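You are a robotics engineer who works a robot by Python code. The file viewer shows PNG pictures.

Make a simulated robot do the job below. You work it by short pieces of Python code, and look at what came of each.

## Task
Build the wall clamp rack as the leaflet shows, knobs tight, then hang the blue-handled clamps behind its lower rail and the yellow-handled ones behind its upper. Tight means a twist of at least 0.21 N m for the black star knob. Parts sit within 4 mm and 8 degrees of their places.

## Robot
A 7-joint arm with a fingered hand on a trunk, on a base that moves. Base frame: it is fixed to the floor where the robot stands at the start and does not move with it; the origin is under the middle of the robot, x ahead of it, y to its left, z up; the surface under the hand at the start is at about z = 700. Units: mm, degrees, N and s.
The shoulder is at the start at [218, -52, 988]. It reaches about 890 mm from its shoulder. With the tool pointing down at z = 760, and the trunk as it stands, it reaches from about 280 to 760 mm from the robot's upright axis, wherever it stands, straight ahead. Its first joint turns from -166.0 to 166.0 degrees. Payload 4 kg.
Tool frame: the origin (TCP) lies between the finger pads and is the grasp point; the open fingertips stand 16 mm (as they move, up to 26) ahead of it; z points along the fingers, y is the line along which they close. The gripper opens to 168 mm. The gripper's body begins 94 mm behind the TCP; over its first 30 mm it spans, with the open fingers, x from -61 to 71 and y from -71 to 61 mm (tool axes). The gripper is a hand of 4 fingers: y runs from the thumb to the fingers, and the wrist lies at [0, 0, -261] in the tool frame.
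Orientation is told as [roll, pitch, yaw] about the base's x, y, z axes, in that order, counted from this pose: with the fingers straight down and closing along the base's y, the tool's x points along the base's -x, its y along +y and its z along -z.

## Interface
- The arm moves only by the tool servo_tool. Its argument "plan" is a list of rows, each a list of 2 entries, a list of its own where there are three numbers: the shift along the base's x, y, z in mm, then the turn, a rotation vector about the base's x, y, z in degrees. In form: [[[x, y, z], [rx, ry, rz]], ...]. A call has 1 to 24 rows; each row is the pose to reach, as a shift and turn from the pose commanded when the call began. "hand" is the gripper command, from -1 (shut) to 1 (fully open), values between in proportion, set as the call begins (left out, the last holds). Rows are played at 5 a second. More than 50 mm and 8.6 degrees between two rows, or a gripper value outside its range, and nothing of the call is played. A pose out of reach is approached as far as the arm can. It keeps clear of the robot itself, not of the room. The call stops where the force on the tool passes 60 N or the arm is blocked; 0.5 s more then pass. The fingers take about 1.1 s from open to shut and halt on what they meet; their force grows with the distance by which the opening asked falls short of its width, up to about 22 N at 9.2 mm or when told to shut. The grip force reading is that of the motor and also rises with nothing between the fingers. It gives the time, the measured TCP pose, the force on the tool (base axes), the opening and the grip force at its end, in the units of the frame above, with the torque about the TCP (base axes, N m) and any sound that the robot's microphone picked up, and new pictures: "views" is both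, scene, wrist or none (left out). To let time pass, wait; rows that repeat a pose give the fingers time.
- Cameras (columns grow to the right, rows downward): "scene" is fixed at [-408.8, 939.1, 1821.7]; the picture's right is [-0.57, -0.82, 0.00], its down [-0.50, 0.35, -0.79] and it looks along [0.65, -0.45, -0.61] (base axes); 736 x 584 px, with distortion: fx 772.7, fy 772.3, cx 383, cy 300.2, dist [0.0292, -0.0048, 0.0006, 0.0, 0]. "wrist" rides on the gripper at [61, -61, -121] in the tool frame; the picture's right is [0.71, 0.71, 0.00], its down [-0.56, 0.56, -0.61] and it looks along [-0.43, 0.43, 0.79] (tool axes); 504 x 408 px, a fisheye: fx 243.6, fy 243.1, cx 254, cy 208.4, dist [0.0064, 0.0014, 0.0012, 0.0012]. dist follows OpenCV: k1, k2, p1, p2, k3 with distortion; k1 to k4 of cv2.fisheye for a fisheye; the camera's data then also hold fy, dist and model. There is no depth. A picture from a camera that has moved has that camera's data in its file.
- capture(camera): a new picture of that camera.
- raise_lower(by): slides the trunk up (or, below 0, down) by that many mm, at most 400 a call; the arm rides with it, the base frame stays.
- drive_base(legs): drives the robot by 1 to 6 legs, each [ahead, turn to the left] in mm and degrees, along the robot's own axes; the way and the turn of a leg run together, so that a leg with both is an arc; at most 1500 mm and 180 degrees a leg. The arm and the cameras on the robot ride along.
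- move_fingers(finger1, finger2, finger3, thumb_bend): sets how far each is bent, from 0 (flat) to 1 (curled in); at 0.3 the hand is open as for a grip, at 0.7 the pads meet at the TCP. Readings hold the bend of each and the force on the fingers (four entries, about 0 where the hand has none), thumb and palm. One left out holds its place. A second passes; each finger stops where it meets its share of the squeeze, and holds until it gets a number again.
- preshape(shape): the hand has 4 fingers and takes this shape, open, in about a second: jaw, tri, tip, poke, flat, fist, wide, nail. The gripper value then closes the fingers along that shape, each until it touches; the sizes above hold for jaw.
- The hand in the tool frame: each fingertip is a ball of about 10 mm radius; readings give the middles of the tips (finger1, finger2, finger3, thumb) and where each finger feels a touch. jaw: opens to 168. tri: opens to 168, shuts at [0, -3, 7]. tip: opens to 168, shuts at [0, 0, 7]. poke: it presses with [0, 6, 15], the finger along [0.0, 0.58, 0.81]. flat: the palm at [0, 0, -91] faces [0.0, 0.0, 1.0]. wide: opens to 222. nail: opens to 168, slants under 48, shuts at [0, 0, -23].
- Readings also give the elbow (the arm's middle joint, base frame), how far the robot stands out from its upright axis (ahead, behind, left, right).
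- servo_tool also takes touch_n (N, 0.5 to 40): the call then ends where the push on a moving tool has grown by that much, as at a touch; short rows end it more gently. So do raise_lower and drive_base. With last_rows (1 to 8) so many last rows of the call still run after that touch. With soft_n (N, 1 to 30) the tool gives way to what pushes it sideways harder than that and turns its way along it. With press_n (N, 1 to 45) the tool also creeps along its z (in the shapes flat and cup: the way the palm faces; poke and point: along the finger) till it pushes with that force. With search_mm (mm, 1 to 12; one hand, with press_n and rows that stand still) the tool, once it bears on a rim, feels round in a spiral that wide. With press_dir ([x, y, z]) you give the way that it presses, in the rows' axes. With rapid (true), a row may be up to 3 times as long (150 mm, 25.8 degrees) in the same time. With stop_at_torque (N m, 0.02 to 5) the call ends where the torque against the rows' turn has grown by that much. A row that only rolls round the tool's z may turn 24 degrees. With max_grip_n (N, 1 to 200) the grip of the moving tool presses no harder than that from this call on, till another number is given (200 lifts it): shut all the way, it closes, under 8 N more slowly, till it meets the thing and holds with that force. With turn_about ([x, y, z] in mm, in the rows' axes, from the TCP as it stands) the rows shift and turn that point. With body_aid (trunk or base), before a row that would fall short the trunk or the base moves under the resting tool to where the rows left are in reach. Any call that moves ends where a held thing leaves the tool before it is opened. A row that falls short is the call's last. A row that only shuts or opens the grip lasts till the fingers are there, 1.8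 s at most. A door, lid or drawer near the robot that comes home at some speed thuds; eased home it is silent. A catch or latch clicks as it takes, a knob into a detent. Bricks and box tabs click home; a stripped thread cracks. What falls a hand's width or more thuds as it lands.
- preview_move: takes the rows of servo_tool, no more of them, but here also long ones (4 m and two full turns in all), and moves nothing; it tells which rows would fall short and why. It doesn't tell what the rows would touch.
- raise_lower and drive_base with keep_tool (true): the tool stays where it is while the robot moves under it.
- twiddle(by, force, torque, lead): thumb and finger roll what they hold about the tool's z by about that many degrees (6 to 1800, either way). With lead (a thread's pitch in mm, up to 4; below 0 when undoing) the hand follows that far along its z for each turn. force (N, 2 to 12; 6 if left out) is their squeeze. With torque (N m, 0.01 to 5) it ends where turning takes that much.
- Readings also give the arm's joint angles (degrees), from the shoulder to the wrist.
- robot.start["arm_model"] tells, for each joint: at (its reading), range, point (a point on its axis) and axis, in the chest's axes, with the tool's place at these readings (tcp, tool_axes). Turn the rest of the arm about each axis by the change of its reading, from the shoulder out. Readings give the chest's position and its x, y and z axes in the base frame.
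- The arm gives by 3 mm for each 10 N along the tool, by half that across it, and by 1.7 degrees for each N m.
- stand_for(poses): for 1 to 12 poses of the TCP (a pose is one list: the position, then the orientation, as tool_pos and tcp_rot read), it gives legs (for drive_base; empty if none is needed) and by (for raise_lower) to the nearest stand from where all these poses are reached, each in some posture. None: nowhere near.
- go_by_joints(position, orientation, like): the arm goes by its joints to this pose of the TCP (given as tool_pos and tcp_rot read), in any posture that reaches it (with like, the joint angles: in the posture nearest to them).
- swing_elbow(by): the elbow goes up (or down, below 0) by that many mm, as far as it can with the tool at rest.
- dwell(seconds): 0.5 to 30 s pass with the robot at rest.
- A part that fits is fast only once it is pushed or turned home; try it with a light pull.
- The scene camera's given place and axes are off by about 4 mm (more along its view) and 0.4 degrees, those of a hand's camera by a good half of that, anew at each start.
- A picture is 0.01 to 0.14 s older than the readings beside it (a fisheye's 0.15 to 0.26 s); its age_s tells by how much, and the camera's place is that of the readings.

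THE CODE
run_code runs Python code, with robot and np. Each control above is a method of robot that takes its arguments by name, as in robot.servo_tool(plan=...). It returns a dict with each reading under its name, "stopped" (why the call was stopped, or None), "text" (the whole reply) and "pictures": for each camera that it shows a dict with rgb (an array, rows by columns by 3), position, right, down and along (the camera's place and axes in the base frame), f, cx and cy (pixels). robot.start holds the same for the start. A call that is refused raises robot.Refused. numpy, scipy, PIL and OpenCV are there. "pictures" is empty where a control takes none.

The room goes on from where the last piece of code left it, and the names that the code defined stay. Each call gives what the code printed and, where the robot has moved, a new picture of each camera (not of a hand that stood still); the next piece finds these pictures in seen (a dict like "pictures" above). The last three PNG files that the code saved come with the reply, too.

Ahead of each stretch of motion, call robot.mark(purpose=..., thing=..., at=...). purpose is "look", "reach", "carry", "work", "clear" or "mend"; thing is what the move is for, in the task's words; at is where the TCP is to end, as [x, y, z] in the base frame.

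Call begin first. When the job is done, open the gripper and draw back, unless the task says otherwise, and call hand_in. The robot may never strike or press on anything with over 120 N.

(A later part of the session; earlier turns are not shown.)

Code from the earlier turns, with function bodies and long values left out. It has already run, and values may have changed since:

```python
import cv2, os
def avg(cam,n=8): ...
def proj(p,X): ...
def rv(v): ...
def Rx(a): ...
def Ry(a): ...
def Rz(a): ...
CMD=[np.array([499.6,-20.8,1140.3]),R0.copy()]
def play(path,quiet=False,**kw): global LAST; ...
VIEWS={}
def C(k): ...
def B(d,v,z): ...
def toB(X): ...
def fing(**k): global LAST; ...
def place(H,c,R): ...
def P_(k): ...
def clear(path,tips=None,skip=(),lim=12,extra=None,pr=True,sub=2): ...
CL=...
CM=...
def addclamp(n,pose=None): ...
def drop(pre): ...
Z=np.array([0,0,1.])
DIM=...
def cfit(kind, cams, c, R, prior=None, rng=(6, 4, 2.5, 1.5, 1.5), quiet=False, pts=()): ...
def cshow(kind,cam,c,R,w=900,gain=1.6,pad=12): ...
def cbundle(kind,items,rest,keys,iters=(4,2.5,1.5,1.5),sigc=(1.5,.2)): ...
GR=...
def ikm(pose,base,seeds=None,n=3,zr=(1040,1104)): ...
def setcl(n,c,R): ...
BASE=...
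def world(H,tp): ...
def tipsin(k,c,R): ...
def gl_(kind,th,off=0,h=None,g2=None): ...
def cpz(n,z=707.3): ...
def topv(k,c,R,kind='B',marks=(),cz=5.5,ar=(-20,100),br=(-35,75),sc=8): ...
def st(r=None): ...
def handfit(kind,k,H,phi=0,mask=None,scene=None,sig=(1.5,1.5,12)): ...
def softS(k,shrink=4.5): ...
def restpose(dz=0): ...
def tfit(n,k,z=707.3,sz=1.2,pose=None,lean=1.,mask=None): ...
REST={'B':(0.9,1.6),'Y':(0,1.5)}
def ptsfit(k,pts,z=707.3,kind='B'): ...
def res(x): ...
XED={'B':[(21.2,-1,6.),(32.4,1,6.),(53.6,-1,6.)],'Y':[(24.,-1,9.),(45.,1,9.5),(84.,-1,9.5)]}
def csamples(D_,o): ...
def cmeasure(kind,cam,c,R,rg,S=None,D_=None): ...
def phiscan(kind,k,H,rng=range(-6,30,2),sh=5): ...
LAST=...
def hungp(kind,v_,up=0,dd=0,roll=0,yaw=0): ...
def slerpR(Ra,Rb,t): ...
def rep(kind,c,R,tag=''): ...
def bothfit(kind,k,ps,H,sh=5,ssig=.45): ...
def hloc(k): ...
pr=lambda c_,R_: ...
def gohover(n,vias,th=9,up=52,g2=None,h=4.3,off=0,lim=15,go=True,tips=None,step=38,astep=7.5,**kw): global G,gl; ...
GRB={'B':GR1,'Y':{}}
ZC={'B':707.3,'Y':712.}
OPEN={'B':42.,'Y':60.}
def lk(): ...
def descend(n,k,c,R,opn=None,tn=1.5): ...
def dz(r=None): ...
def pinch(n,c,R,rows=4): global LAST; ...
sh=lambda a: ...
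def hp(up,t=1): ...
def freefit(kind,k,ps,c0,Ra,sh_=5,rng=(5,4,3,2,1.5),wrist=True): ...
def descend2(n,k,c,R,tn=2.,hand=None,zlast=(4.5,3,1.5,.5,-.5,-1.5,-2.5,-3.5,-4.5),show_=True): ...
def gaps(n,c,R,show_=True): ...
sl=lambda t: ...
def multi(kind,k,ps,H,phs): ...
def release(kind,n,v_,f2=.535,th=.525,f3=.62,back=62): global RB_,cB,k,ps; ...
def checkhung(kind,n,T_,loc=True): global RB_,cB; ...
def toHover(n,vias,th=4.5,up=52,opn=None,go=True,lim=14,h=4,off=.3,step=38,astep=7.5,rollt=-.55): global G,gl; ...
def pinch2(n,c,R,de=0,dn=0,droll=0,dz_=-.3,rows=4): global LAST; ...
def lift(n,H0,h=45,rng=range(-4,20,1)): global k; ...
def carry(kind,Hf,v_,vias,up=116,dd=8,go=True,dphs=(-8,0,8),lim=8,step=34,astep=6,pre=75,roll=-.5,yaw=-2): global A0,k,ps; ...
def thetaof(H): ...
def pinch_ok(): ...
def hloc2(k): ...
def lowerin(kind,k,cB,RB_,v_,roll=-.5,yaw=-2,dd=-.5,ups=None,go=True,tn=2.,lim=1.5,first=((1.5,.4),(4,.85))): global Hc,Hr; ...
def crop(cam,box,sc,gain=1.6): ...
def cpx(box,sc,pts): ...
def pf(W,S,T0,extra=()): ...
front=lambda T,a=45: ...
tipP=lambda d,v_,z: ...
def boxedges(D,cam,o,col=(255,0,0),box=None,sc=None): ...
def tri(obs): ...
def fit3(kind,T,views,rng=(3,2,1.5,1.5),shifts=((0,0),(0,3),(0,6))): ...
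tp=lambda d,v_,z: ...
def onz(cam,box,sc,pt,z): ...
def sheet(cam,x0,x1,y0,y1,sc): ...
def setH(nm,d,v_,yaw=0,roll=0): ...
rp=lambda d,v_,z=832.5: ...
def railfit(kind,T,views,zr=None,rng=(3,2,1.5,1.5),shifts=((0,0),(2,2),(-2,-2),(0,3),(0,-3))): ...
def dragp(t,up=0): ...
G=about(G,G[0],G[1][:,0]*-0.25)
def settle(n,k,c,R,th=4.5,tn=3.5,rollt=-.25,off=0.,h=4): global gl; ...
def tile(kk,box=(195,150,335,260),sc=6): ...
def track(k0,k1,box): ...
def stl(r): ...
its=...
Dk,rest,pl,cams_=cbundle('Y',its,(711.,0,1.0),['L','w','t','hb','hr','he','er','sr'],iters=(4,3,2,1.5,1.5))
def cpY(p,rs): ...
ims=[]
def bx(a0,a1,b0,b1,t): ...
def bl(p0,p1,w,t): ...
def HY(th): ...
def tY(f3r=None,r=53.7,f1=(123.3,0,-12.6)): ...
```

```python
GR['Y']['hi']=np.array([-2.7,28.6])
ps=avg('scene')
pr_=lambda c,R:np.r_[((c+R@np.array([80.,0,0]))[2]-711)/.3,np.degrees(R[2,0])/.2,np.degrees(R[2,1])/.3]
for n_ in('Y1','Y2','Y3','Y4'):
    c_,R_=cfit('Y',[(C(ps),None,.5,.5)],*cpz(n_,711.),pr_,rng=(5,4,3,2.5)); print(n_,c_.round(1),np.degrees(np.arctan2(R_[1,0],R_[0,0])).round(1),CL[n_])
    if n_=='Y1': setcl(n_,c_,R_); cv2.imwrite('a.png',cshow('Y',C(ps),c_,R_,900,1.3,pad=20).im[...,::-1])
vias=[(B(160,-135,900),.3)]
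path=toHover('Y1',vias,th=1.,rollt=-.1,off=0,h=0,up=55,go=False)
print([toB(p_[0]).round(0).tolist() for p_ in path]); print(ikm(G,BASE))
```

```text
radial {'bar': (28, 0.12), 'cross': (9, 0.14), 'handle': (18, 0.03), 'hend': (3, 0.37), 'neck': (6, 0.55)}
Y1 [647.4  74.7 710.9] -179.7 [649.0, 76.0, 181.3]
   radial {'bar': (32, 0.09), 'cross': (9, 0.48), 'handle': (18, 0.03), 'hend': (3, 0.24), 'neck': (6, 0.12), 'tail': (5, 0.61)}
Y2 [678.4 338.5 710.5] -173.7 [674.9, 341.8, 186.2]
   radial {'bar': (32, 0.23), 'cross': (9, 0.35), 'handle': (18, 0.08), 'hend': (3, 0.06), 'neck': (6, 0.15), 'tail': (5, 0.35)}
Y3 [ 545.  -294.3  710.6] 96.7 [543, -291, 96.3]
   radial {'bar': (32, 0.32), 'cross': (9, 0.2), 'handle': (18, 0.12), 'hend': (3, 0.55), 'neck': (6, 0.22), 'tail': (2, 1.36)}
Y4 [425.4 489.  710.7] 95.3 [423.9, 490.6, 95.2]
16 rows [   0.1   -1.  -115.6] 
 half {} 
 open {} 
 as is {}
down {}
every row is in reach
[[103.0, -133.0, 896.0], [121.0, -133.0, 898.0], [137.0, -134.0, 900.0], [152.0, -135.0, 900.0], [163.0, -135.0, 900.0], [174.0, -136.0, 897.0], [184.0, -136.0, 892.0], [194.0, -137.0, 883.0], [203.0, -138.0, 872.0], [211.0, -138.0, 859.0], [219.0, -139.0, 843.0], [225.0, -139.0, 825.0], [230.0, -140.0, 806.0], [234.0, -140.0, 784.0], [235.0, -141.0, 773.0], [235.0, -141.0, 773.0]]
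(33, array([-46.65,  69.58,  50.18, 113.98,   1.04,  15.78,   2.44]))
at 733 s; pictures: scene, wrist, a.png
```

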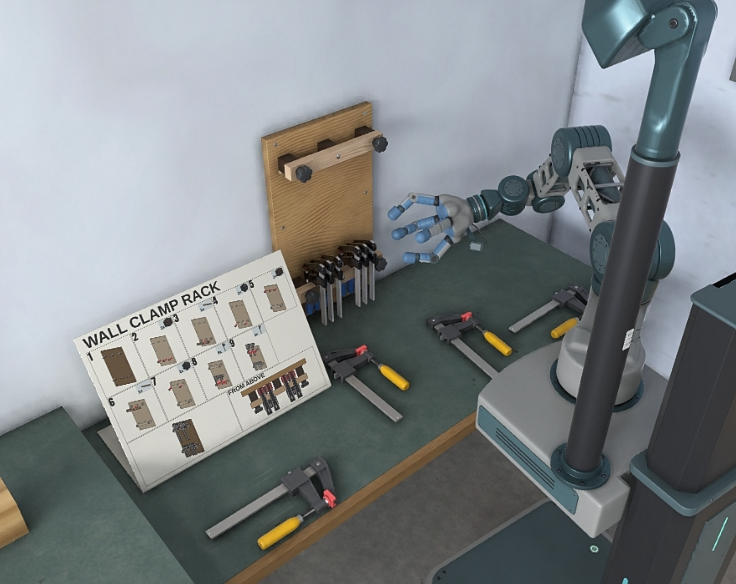

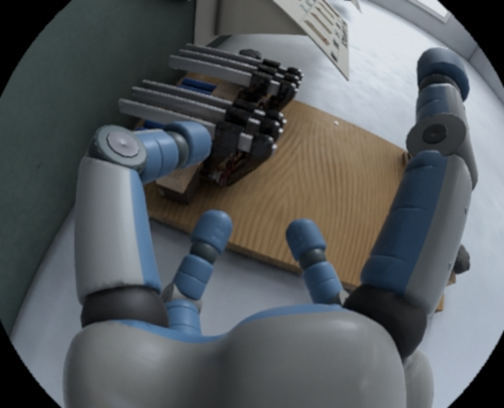

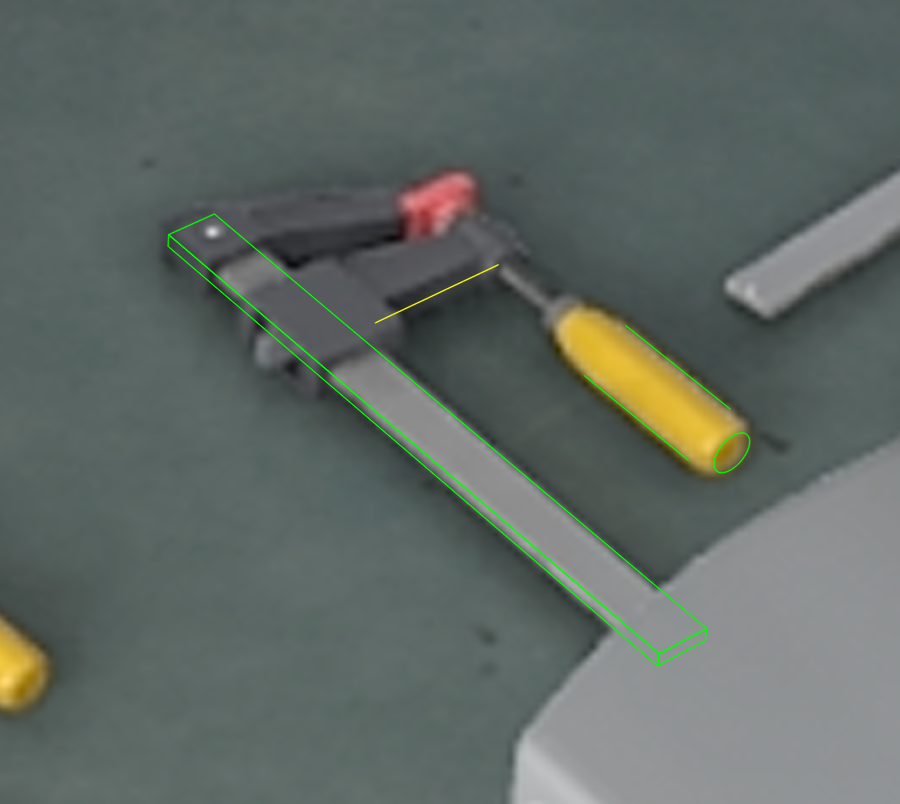

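```python
toHover('Y1',vias,th=1.,rollt=-.1,off=0,h=0,up=55)
k=lk(); c,R=tfit('Y1',k,z=711.,mask=softS(k,4))
cv2.imwrite('a.png',cshow('Y',C(k),c,R,1200,1.9).im[...,::-1]); print(LAST['joint angles'],LAST['chest position'])
cv2.imwrite('b.png',topv(k,c,R,'Y',marks=(GR['Y']['lo'],GR['Y']['hi']),cz=6,ar=(-25,130),br=(-40,95),sc=7)[...,::-1])
```

```text
16 rows [   0.1   -1.  -115.6] 
 half {} 
 open {} 
 as is {}
down {}
every row is in reach
736.7 tip pos [602.4, 69.7, 772.0] [0.2, -1.1, -115.7] F [-0.2, 1.1, 0.0] tq [-0.02, 0.01, -0.03] bend [0.04, 0.45, 0.05, 0.46] ff [0.0, 0.0, 0.0, 0.0, 0.0, 0.1] tips [[123.8, -0.1, -12.8], [0.3, 61.0, 6.9], [-124.2, 0.5, -12.3], [0.0, -60.7, 7.1]] touch-tip [None, None, None, None] None None
   fisheye {'bar': (24, 0.13), 'cross': (6, 0.25), 'handle': (4, 0.06), 'neck': (3, 0.03), 'tail': (5, 0.02)}
Y1 w171 [647.17  74.43 709.7 ] 179.6 [-0.13  0.2 ]
[37.4, -55.0, 27.2, 127.7, 1.0, 25.8, 42.8] [119.5, 84.8, 1061.5]
at 737 s; pictures: scene, wrist, a.png, b.png
```

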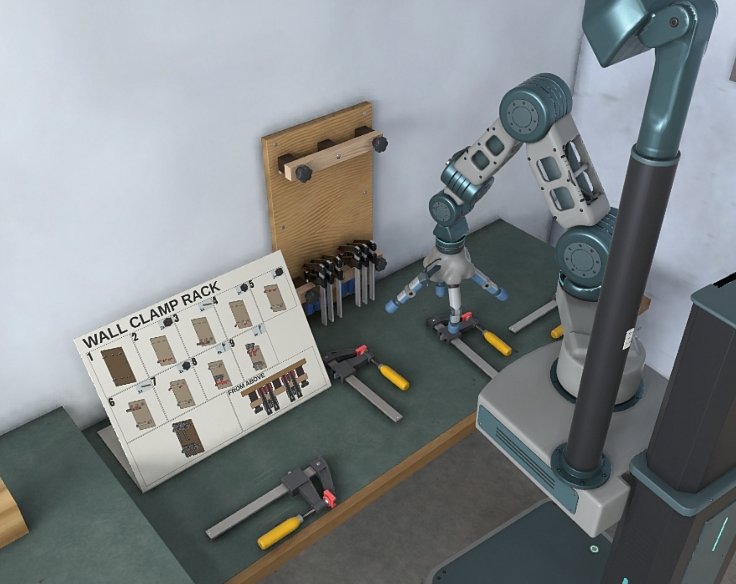

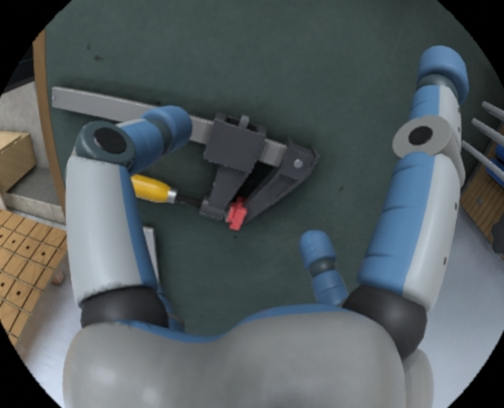

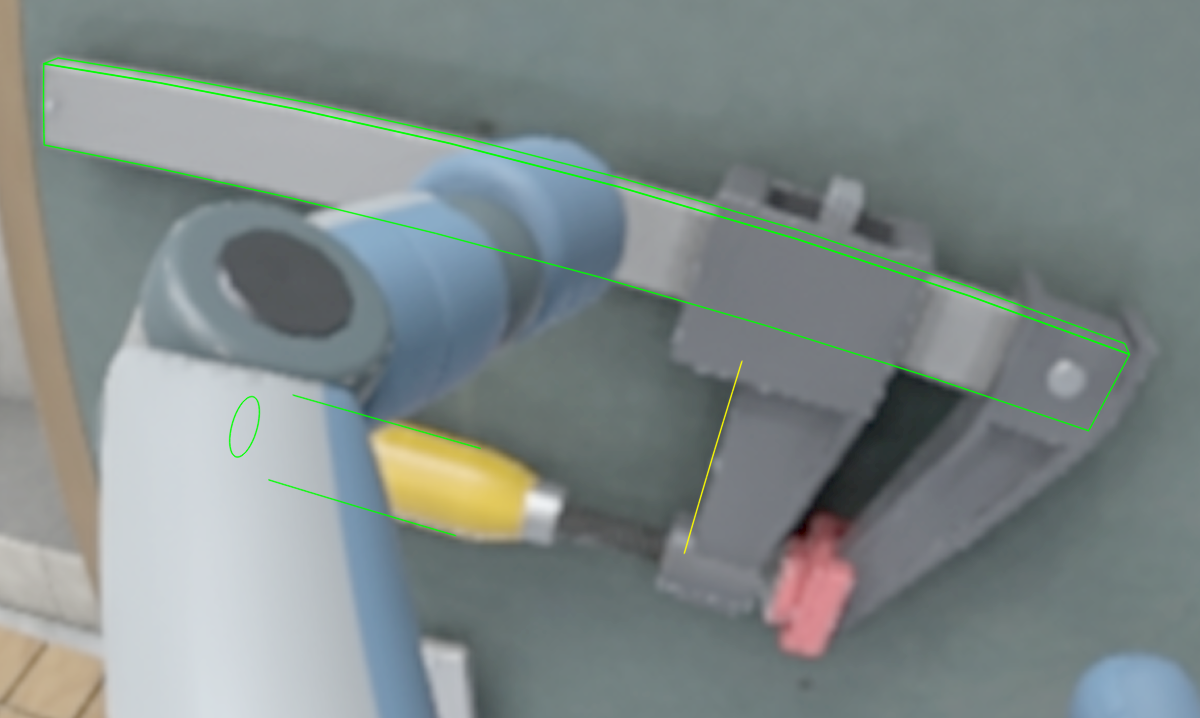

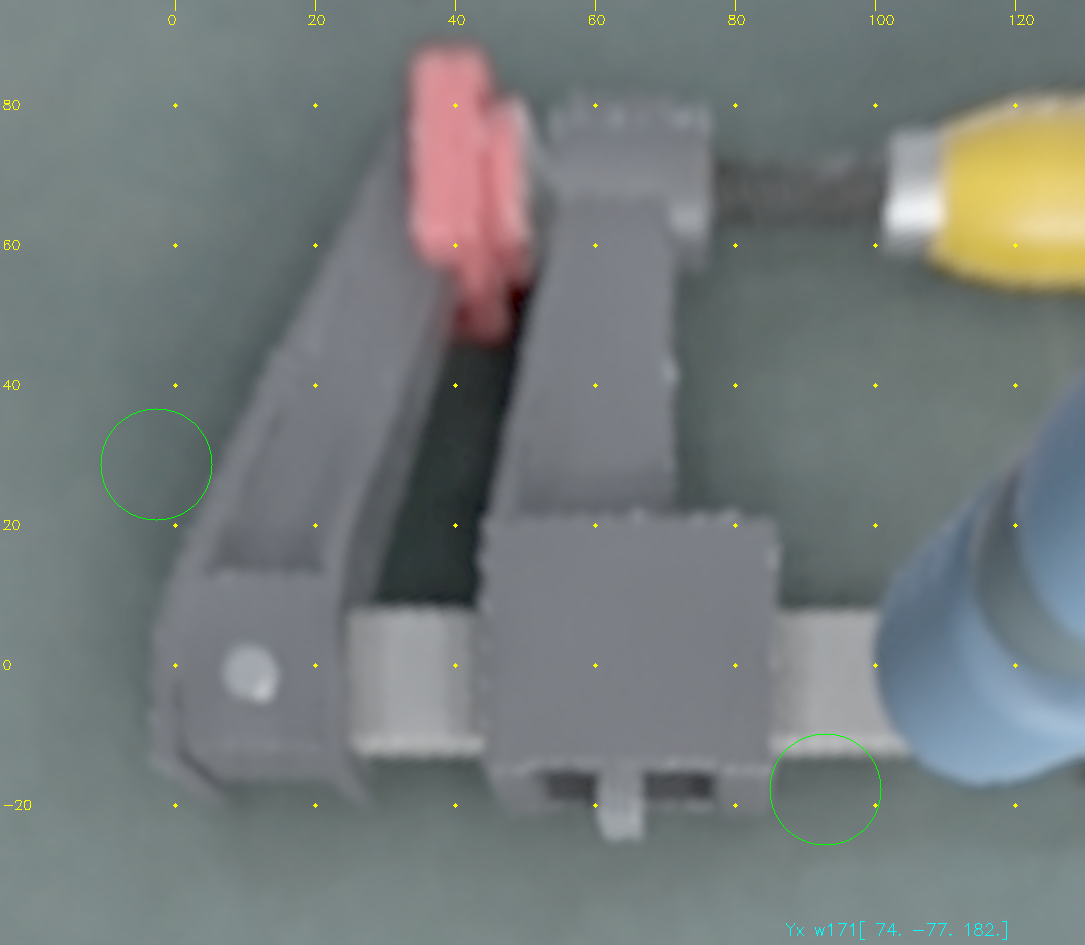

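```python
setcl('Y1',c,R); drop('Y1'); addclamp('Y1',cpz('Y1',711.))
GRB['Y']={'lo':np.array([92.9,-18.8])}
g0=gl_('Y',1.,0,h=0,g2=GRB['Y']); gl=(g0[0],g0[1]@rv(np.array([-.1,0,0.])))
k,c,R=descend2('Y1',k,c,R,tn=2)
cv2.imwrite('b.png',topv(k,c,R,'Y',marks=(GR['Y']['lo'],GR['Y']['hi']),cz=0,ar=(-30,130),br=(-45,95),sc=7)[...,::-1])
```

```text
740.8 stopped in row 15: the force on the tool changed by as much as was asked; the commanded pose now lies on the row's line, as far along as the tool got F [-0.58  0.17 -0.7 ] tq -0.03 tcp [ 235.24 -139.12  717.2 ] fk [ 236.57 -139.07  717.03] [   4.8   88.8 -118.1] [36.4, -53.7, 38.6, 125.9, 0.9, 16.2, 43.4] [0.0, 0.0, 0.0, 0.0, 0.0, 0.0] None
740.8 tip pos [602.0, 70.6, 717.2] [0.1, -1.2, -116.3] F [-0.6, 0.1, -0.7] tq [-0.04, -0.01, -0.03] bend [0.04, 0.45, 0.05, 0.45] ff [0.0, 0.0, 0.0, 0.0, 0.0, 0.0] tips [[123.8, -0.1, -12.8], [0.3, 61.0, 6.9], [-124.2, 0.5, -12.3], [-0.5, -62.2, 6.0]] touch-tip [None, None, None, None] stopped in row 15: the force on the tool changed by as much as was asked; the commanded pose now lies on the row's line, as far along as the tool got None
   fisheye {'bar': (20, 0.1), 'cross': (6, 0.25), 'neck': (4, 0.1), 'tail': (5, 0.1)}
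Y1 w172 [647.04  74.52 710.41] 179.5 [0.03 0.01]
thumb gap,n,c 8.4 1.0 0.5  f2 gap,n,c 8.0 -1.0 -0.2
at 741 s; pictures: scene, wrist, a.png, b.png
```

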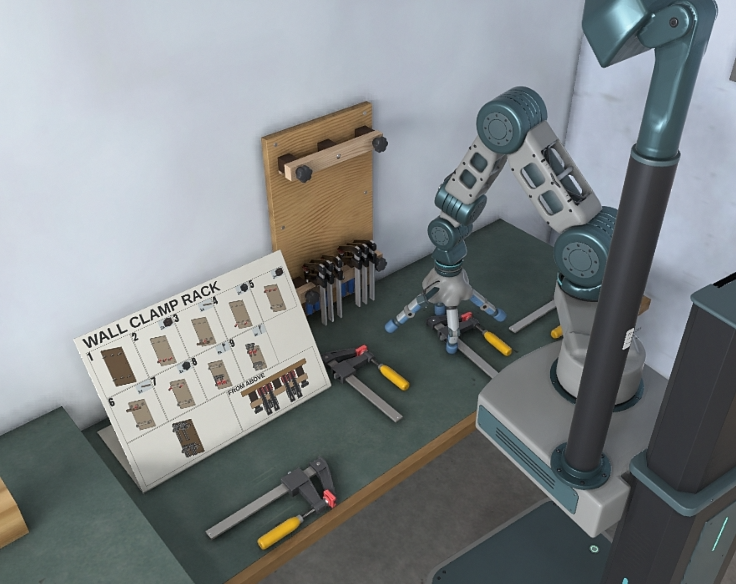

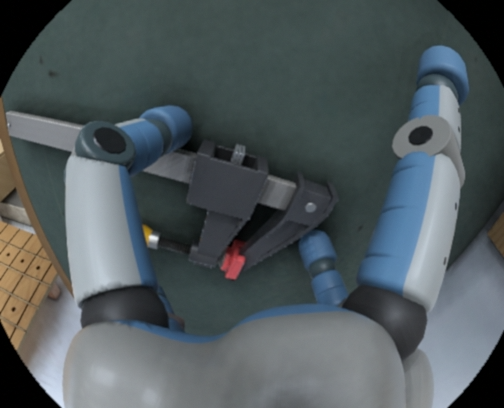

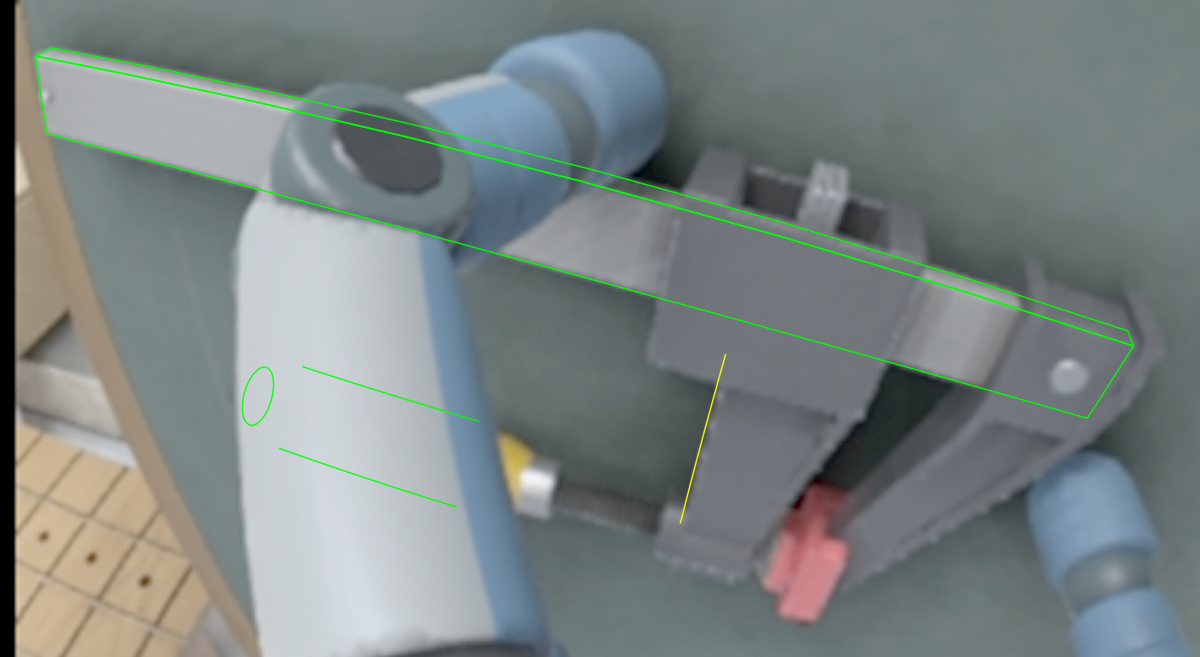

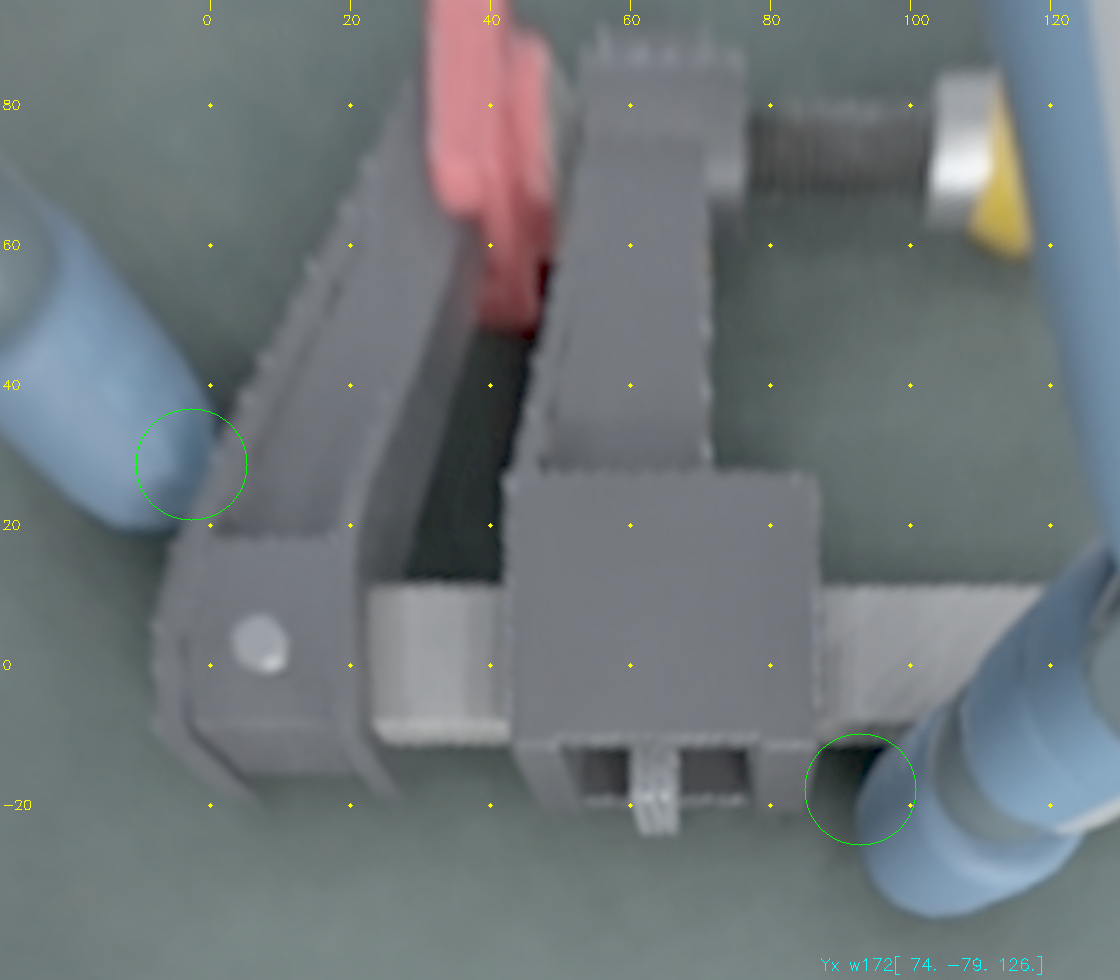

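```python
k,c,R,H0=pinch2('Y1',c,R,de=.2,dn=.3,droll=0,dz_=.1); print(pinch_ok())
```

```text
742.7 tip pos [601.7, 70.8, 717.3] [0.1, -1.1, -116.8] F [0.07, 0.3, 0.22] tq [-0.01, -0.04, 0.02] bend [0.18, 0.5, 0.17, 0.5] ff [0.0, 20.8, 0.0, 0.1, 21.6, 0.0] tips [[109.0, 0.0, -0.4], [0.9, 51.8, 6.4], [-110.5, 0.0, -1.1], [-0.1, -50.2, 5.8]] touch-tip [None, [-1.6, -5.9, 1.0], None, [1.1, 5.9, 1.3]] None None
   fisheye {'bar': (21, 0.1), 'cross': (7, 0.25), 'neck': (5, 0.06), 'tail': (5, 0.1)}
Y1 w173 [647.15  74.19 710.97] 179.5 [0.01 0.16]
tips [[-1.7, 26.8, -0.1], [90.3, -17.3, 0.4]] apart 102.0
True
at 743 s; pictures: scene, wrist, a.png
```

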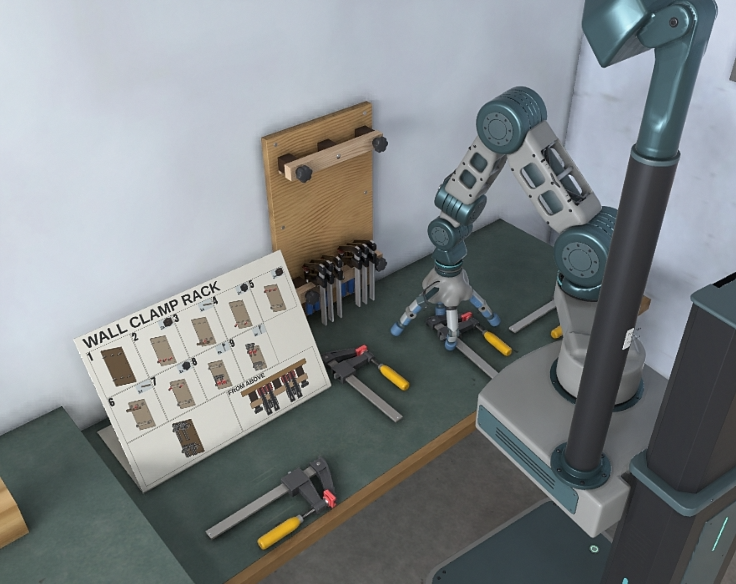

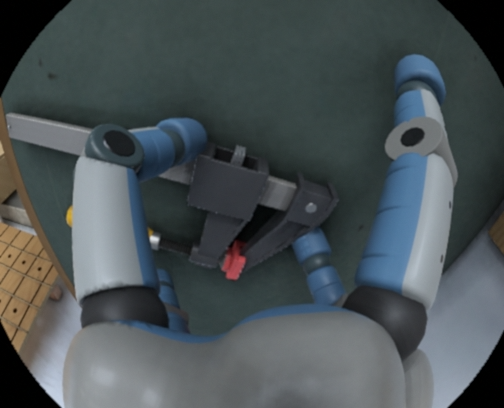

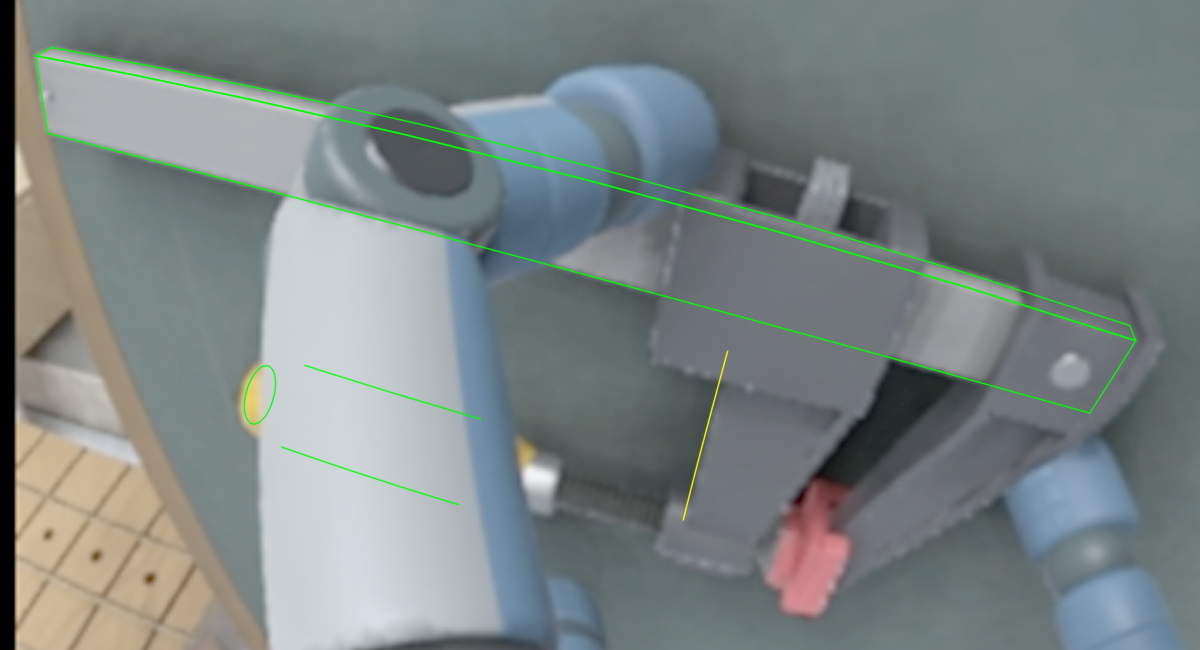

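```python
def liftY(n,H0,hs,rng,base=None,arc=121.):
    global k,P0Y
    if base is None: drop(n); P0Y=(CMD[0].copy(),CMD[1].copy())
    p_,Q_=P0Y; nn=-Q_[:,0]*[1,1,0]; nn/=np.linalg.norm(nn)
    pth=[(p_+Z*h+nn*(arc-np.sqrt(arc**2-min(h,100)**2)),Q_) for h in hs]
    robot.mark(purpose='carry',thing='yellow-handled clamp',at=pth[-1][0].tolist())
    play(pth,quiet=True); st()
    k=lk(); ph=phiscan('Y',k,H0,rng); H1=handfit('Y',k,H0,ph,softS(k,4))
    cv2.imwrite('a.png',cshow('Y',C(k),*world(H1,P_(k)),1200,1.7).im[...,::-1]); return H1
H1=liftY('Y1',H0,(4,11,20,29,37,43,45,45),range(-2,30,1))
c_,R_=world(H1,P_(k)); print('handle end z',(c_+R_@np.array([178,72.4,0]))[2],'tail z',(c_+R_@np.array([243,9,0]))[2])
```

```text
744.6 tip pos [596.5, 62.8, 762.3] [0.1, -0.9, -116.9] F [0.5, -0.1, -4.5] tq [0.05, -0.1, 0.01] bend [0.27, 0.5, 0.26, 0.5] ff [0.2, 20.4, 0.0, 0.1, 24.8, 0.0] tips [[99.0, -0.1, 4.8], [0.9, 51.8, 6.4], [-97.8, 0.8, 4.6], [-0.1, -50.2, 5.8]] touch-tip [None, [-1.6, -5.4, 0.0], None, [1.4, 5.8, -0.3]] None None
[(-2, 11), (-1, 12), (0, 14), (1, 14), (2, 14), (3, 16), (4, 15), (5, 14), (6, 12), (7, 13), (8, 13), (9, 12), (10, 13), (11, 15), (12, 10), (13, 12), (14, 13), (15, 15), (16, 18), (17, 19), (18, 21), (19, 23), (20, 27), (21, 24), (22, 36), (23, 41), (24, 36), (25, 33), (26, 24), (27, 15), (28, 16), (29, 15)]
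   fisheye {'bar': (21, 0.09), 'cross': (9, 0.25), 'handle': (2, 0.17), 'neck': (6, 0.08), 'tail': (5, 0.27)}
w174 theta 23.0 clamp incline [ -9.2 -19.4] tips [[-1.8, 26.0, 0.1], [90.7, -17.1, 0.8]]
handle end z 711.5593529609489 tail z 722.5765641510599
at 745 s; pictures: scene, wrist, a.png
```

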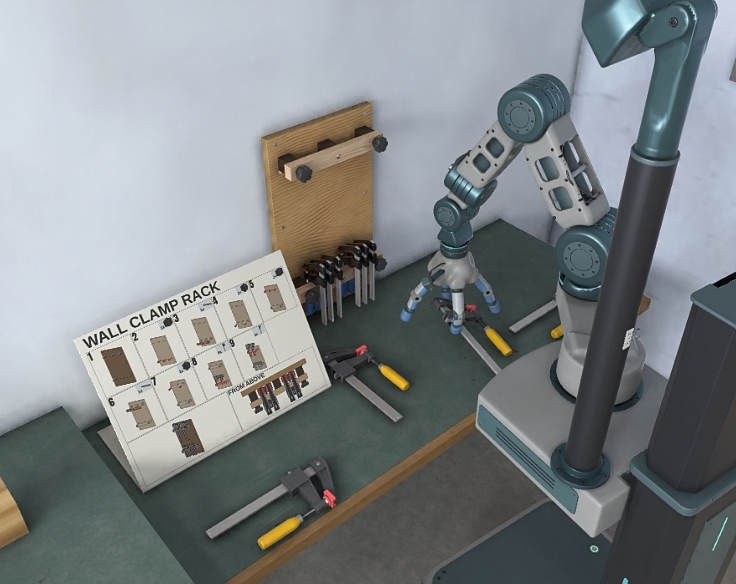

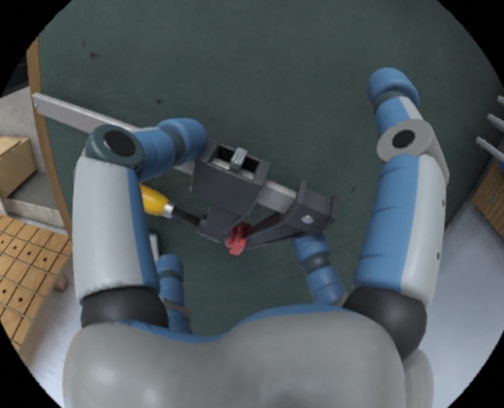

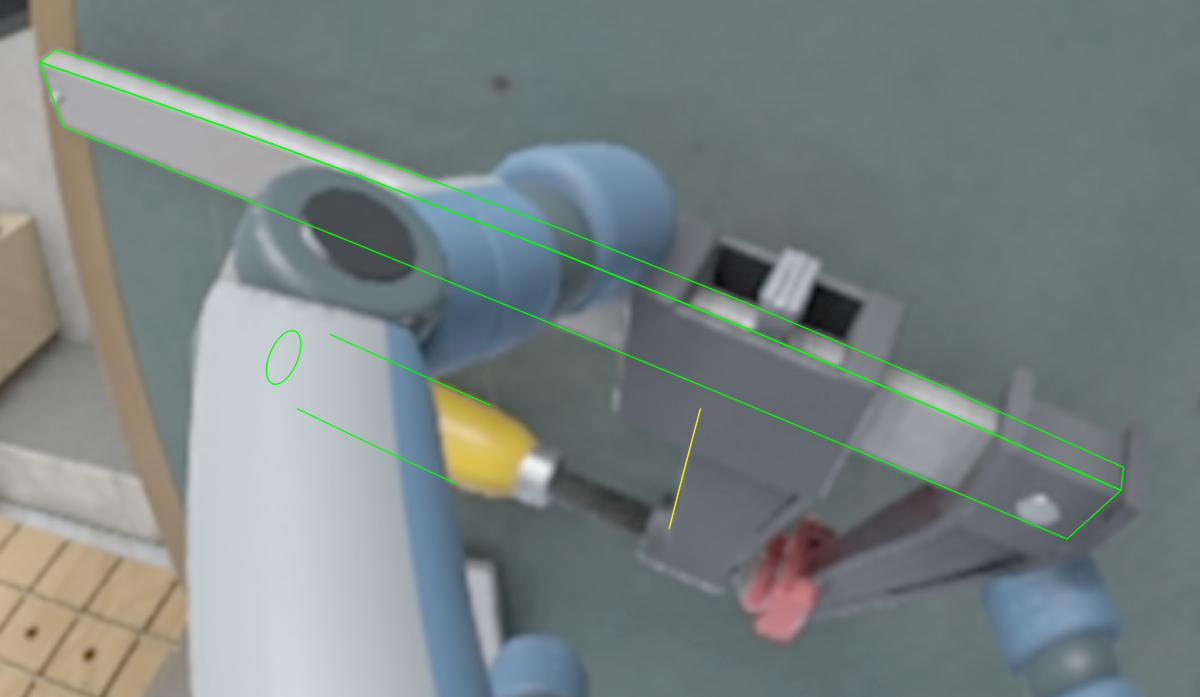

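```python
H1=liftY('Y1',H0,(49,56,65,74,82,89,93,95,95),range(24,62,1),base=1)
c_,R_=world(H1,P_(k)); print('handle end z',(c_+R_@np.array([178,72.4,0]))[2],'tail z',(c_+R_@np.array([243,9,0]))[2])
```

```text
746.5 tip pos [580.8, 28.0, 811.5] [0.2, -0.9, -116.9] F [-0.1, -0.2, -4.1] tq [0.11, -0.11, 0.03] bend [0.27, 0.5, 0.26, 0.5] ff [0.1, 20.3, 0.0, 0.0, 25.4, 0.0] tips [[99.0, -0.1, 4.8], [0.9, 51.8, 6.4], [-97.8, 0.8, 4.6], [-0.1, -50.2, 5.8]] touch-tip [None, [-1.0, -6.4, 0.7], None, [0.5, 5.2, 0.5]] None None
[(24, 20), (25, 23), (26, 21), (27, 22), (28, 25), (29, 36), (30, 36), (31, 32), (32, 23), (33, 18), (34, 21), (35, 21), (36, 18), (37, 19), (38, 24), (39, 23), (40, 23), (41, 22), (42, 19), (43, 19), (44, 18), (45, 17), (46, 17), (47, 16), (48, 16), (49, 13), (50, 14), (51, 15), (52, 15), (53, 18), (54, 17), (55, 14), (56, 13), (57, 16), (58, 17), (59, 15), (60, 12), (61, 14)]
   fisheye {'bar': (18, 0.12), 'cross': (8, 0.24), 'handle': (2, 0.03), 'neck': (6, 0.1), 'tail': (5, 0.26)}
w175 theta 28.8 clamp incline [-11.7 -24.1] tips [[-1.7, 25.6, -0.1], [90.8, -17.3, 1.2]]
handle end z 749.8766468858685 tail z 763.2068180932908
at 747 s; pictures: scene, wrist, a.png
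```

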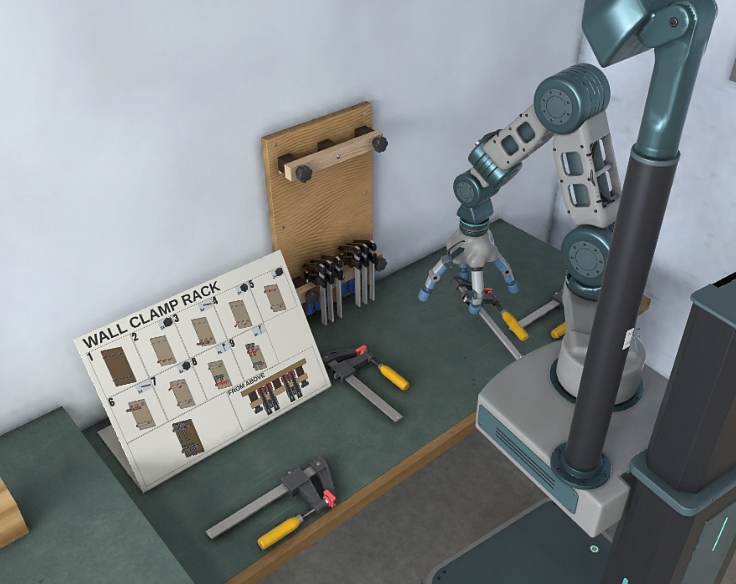

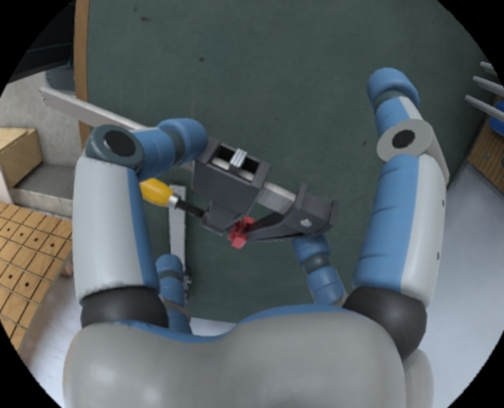

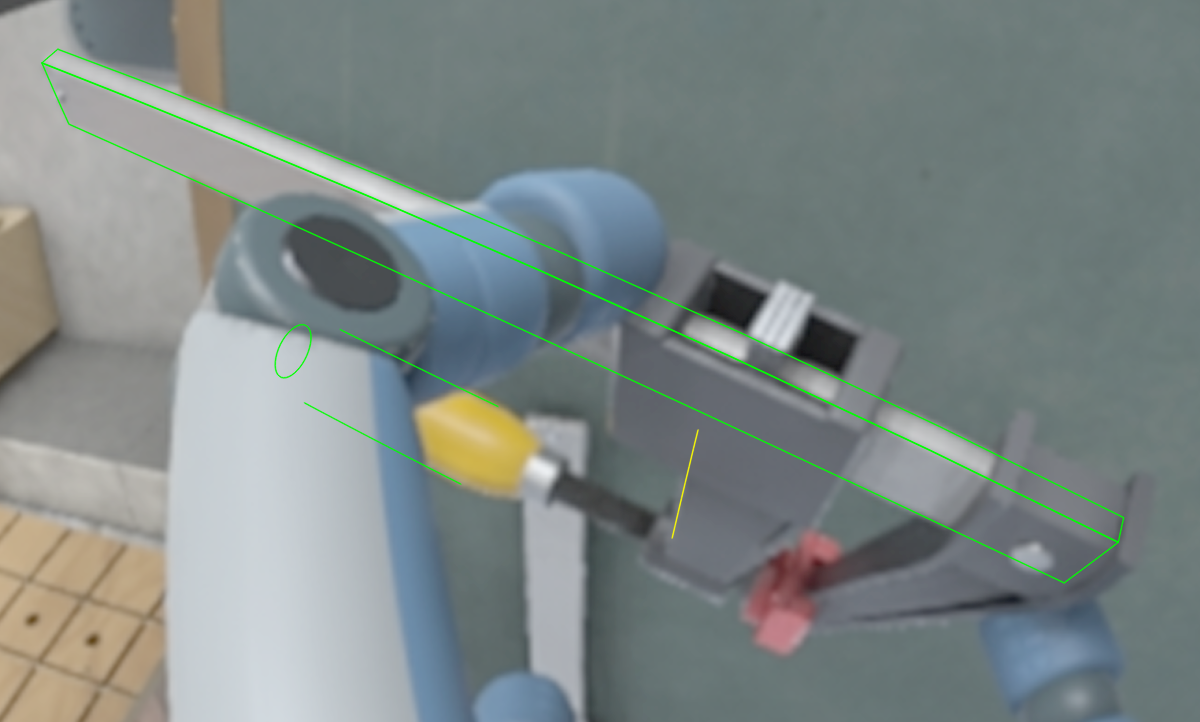

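```python
for i in range(3):
    fing(finger1=0.06,finger3=0.63); st()
    if LAST['bend'][2]>=0.615 or min(LAST['finger forces'][1],LAST['finger forces'][4])<16: break
k=lk(); ph=phiscan('Y',k,H0,range(26,62,1)); H1=handfit('Y',k,H0,ph,softS(k,4))
cv2.imwrite('a.png',cshow('Y',C(k),*world(H1,P_(k)),1200,1.7).im[...,::-1])
c_,R_=world(H1,P_(k)); print('handle end z',(c_+R_@np.array([178,72.4,0]))[2],'tail',(c_+R_@np.array([243,9,0])),tipsin(k,c_,R_))
```

```text
clock=747.6; stopped=None; contact_force=[-0.3, -0.2, -4.4]; grip_width=118.2; bend=[0.07, 0.5, 0.41, 0.5]; finger forces=[0.0, 19.9, 0.1, 0.1, 25.1, 0.0]; fingertips=[[121.9, -0.4, -12.0], [0.9, 51.8, 6.4], [-67.7, -0.5, 14.1], [-0.1, -50.2, 5.8]]
747.6 fingers pos [580.9, 28.3, 811.4] [0.2, -0.9, -116.9] F [0.14, 0.14, -4.24] tq [0.05, -0.11, 0.03] bend [0.07, 0.5, 0.41, 0.5] ff [0.0, 19.9, 0.1, 0.1, 25.1, 0.0] tips [[121.9, -0.4, -12.0], [0.9, 51.8, 6.4], [-67.7, -0.5, 14.1], [-0.1, -50.2, 5.8]] touch-tip [None, [-1.2, -5.6, 0.5], None, [-0.2, 5.3, 0.9]] None None
clock=748.5; stopped=None; contact_force=[0.5, 0.3, -4.3]; grip_width=119.1; bend=[0.07, 0.5, 0.54, 0.5]; finger forces=[0.1, 20.0, 0.3, 0.0, 25.0, 0.0]; fingertips=[[123.1, 0.6, -12.3], [0.9, 51.8, 6.4], [-40.0, -0.2, 12.9], [-0.1, -50.2, 5.8]]
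748.5 fingers pos [580.9, 28.3, 811.4] [0.2, -0.9, -116.9] F [-0.06, 0.0, -4.32] tq [0.08, -0.07, -0.01] bend [0.07, 0.5, 0.54, 0.5] ff [0.1, 20.0, 0.3, 0.0, 25.0, 0.0] tips [[123.1, 0.6, -12.3], [0.9, 51.8, 6.4], [-40.0, -0.2, 12.9], [-0.1, -50.2, 5.8]] touch-tip [None, [-1.4, -6.1, 0.4], None, [0.1, 5.5, 0.2]] None None
clock=749.4; stopped=None; contact_force=[0.4, -0.4, -5.0]; grip_width=119.1; bend=[0.07, 0.5, 0.61, 0.5]; finger forces=[0.0, 20.0, 3.1, 0.0, 28.2, 0.1]; fingertips=[[123.1, 0.6, -12.3], [0.9, 51.8, 6.4], [-27.8, -0.7, 9.0], [-0.1, -50.2, 5.8]]
749.4 fingers pos [580.9, 28.3, 811.4] [0.2, -0.9, -116.9] F [0.1, -0.13, -4.54] tq [0.1, -0.09, 0.01] bend [0.07, 0.5, 0.61, 0.5] ff [0.0, 20.0, 3.1, 0.0, 28.2, 0.1] tips [[123.1, 0.6, -12.3], [0.9, 51.8, 6.4], [-27.8, -0.7, 9.0], [-0.1, -50.2, 5.8]] touch-tip [None, [-0.6, -5.3, 0.7], [3.9, 1.9, 6.5], [0.3, 4.7, 1.3]] None None
[(26, 15), (27, 15), (28, 18), (29, 20), (30, 20), (31, 20), (32, 21), (33, 26), (34, 39), (35, 38), (36, 32), (37, 24), (38, 17), (39, 15), (40, 18), (41, 19), (42, 20), (43, 19), (44, 19), (45, 18), (46, 21), (47, 21), (48, 19), (49, 17), (50, 14), (51, 14), (52, 19), (53, 22), (54, 20), (55, 17), (56, 15), (57, 16), (58, 17), (59, 14), (60, 14), (61, 12)]
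   fisheye {'bar': (22, 0.1), 'cross': (7, 0.1), 'handle': (2, 0.08), 'neck': (6, 0.2), 'tail': (5, 0.19)}
w176 theta 34.0 clamp incline [-14.  -27.9] tips [[-2.1, 27.8, -1.2], [90.0, -16.0, 0.5]]
handle end z 741.2660342672555 tail [389.73  41.49 756.28] [[ -4.2 -95.2 -53.7]
 [ -2.1  27.8  -1.2]
 [ 56.1  27.8  13.1]
 [ 90.  -16.    0.5]]
at 749 s; pictures: scene, wrist, a.png
```

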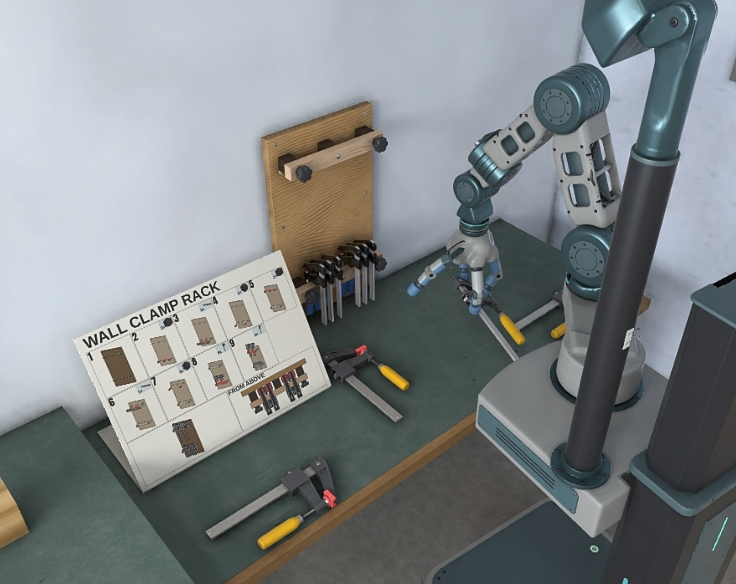

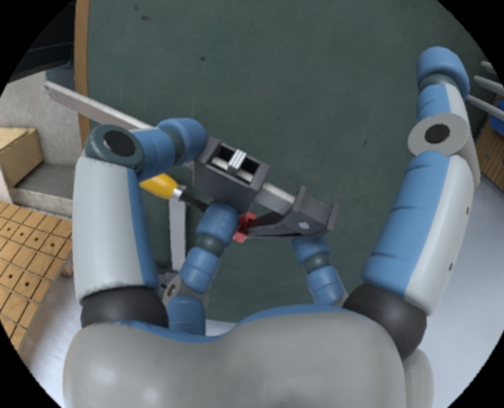

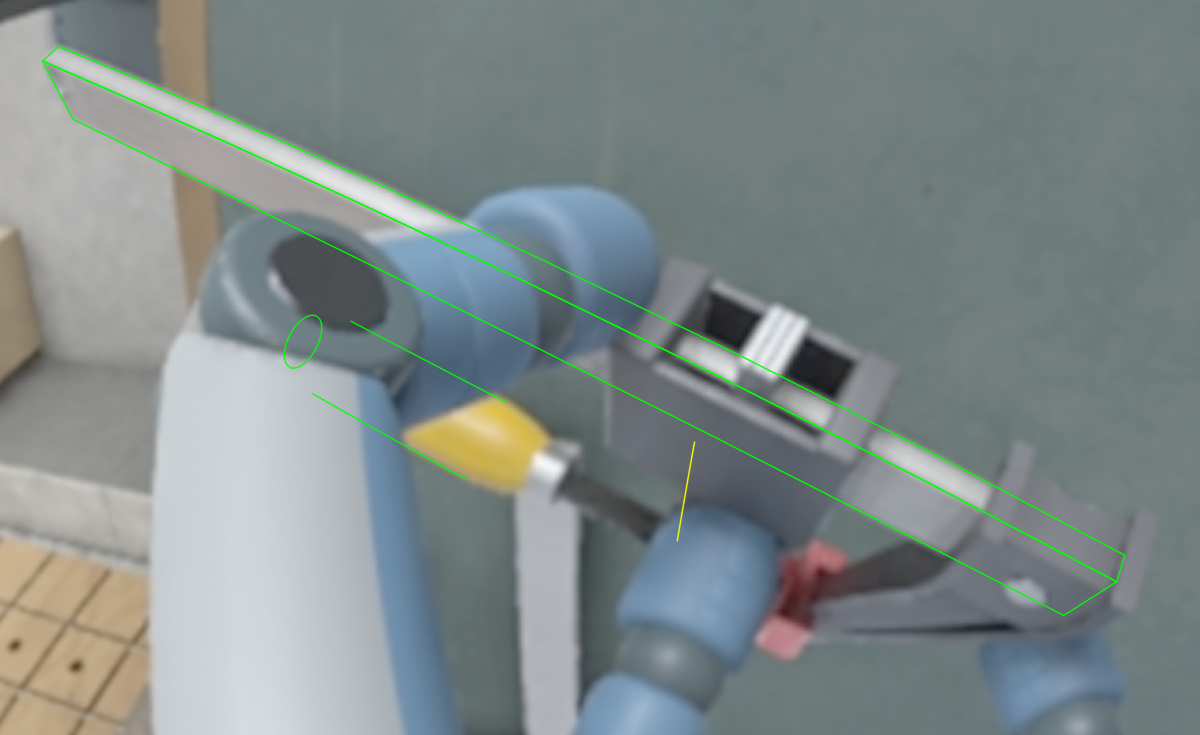

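```python
def evalY(Hx,tips=None,vs=(62.3,)):
    for v_ in vs:
        P=[place(Hx,*hungp('Y',v_,up,dd,0,0)) for up,dd in((125,4),(80,4),(40,3),(15,1),(0,0),(-3,0))]
        print(v_,round(thetaof(Hx),1),{a:b[:2] for a,b in clear(P,tips,lim=14,pr=False).items()},[ikm(P[i],BASE) for i in(0,4)])
evalY(H1,None,(62.3,32.3,-32.3,-62.3))
print(robot.start['arm_model'] if 0 else '')
```

```text
62.3 34.0 {'RU': (2.3, 'f3d')} [(25, array([ 48.92, -53.79,  11.31,  85.05, -59.11,  11.15,  15.98])), (27, array([ 48.81, -53.88,  14.13, 100.5 , -57.18,   1.4 ,   0.42]))]
32.3 34.0 {'RU': (2.3, 'f3d')} [(14, array([ 36.35, -29.99,   6.61,  89.25, -70.26,  12.44,  15.92])), (27, array([ 76.14, -81.22,  33.45,  83.05, -57.16,   0.39,  -1.15]))]
-32.3 34.0 {'RU': (2.3, 'f3d'), 'NUR': (1.4, 'f3d'), 'studUR': (13.8, 'f3d')} [(12, array([ 60.27, -51.93,  20.65,  75.75, -72.1 ,  12.47,  15.33])), (16, array([ 63.92, -56.99,  26.84,  92.45, -67.58,   4.07,  -6.21]))]
-62.3 34.0 {'RU': (2.3, 'f3d'), 'NUR': (0.1, 'f3d'), 'studUR': (11.4, 'f3d')} [(8, array([ 65.99, -54.53,  26.66,  66.29, -75.97,  13.66,  18.66])), (13, array([ 66.45, -55.53,  29.04,  86.54, -71.4 ,   7.09,  -3.37]))]
at 749 s; pictures: none, as the robot has not moved
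```

```python
fing(finger3=0.67); st()
k=lk(); ph=phiscan('Y',k,H0,range(30,62,1)); H1=handfit('Y',k,H0,ph,softS(k,4))
cv2.imwrite('a.png',cshow('Y',C(k),*world(H1,P_(k)),1200,1.7).im[...,::-1])
c_,R_=world(H1,P_(k)); print('handle end z',(c_+R_@np.array([178,72.4,0]))[2],'tail',(c_+R_@np.array([243,9,0])),tipsin(k,c_,R_))
```

```text
clock=750.3; stopped=None; contact_force=[-0.1, -0.6, -5.0]; grip_width=119.1; bend=[0.07, 0.5, 0.61, 0.5]; finger forces=[0.0, 19.9, 5.2, 0.0, 31.5, 0.0]; fingertips=[[123.1, 0.6, -12.3], [0.9, 51.8, 6.4], [-26.0, -0.5, 10.0], [-0.1, -50.2, 5.8]]
750.3 fingers pos [580.9, 28.3, 811.4] [0.2, -0.9, -116.9] F [-0.41, 0.35, -4.15] tq [0.09, -0.08, 0.0] bend [0.07, 0.5, 0.61, 0.5] ff [0.0, 19.9, 5.2, 0.0, 31.5, 0.0] tips [[123.1, 0.6, -12.3], [0.9, 51.8, 6.4], [-26.0, -0.5, 10.0], [-0.1, -50.2, 5.8]] touch-tip [None, [-1.4, -6.2, 0.4], [5.4, -0.6, 3.4], [-0.6, 3.1, 2.4]] None None
[(30, 17), (31, 17), (32, 19), (33, 21), (34, 20), (35, 30), (36, 43), (37, 38), (38, 30), (39, 20), (40, 16), (41, 14), (42, 18), (43, 18), (44, 18), (45, 17), (46, 17), (47, 19), (48, 17), (49, 15), (50, 16), (51, 15), (52, 18), (53, 22), (54, 19), (55, 19), (56, 14), (57, 17), (58, 16), (59, 14), (60, 13), (61, 12)]
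   fisheye {'bar': (22, 0.1), 'cross': (9, 0.42), 'handle': (2, 0.11), 'neck': (6, 0.22), 'tail': (5, 0.08)}
w177 theta 36.9 clamp incline [-14.6 -30.2] tips [[-2.3, 27.5, -0.5], [89.8, -16.4, 0.4]]
handle end z 736.7440897267843 tail [390.38  43.   753.59] [[ -3.5 -92.9 -59. ]
 [ -2.3  27.5  -0.5]
 [ 55.2  26.1  12.6]
 [ 89.8 -16.4   0.4]]
at 750 s; pictures: scene, wrist, a.png
```

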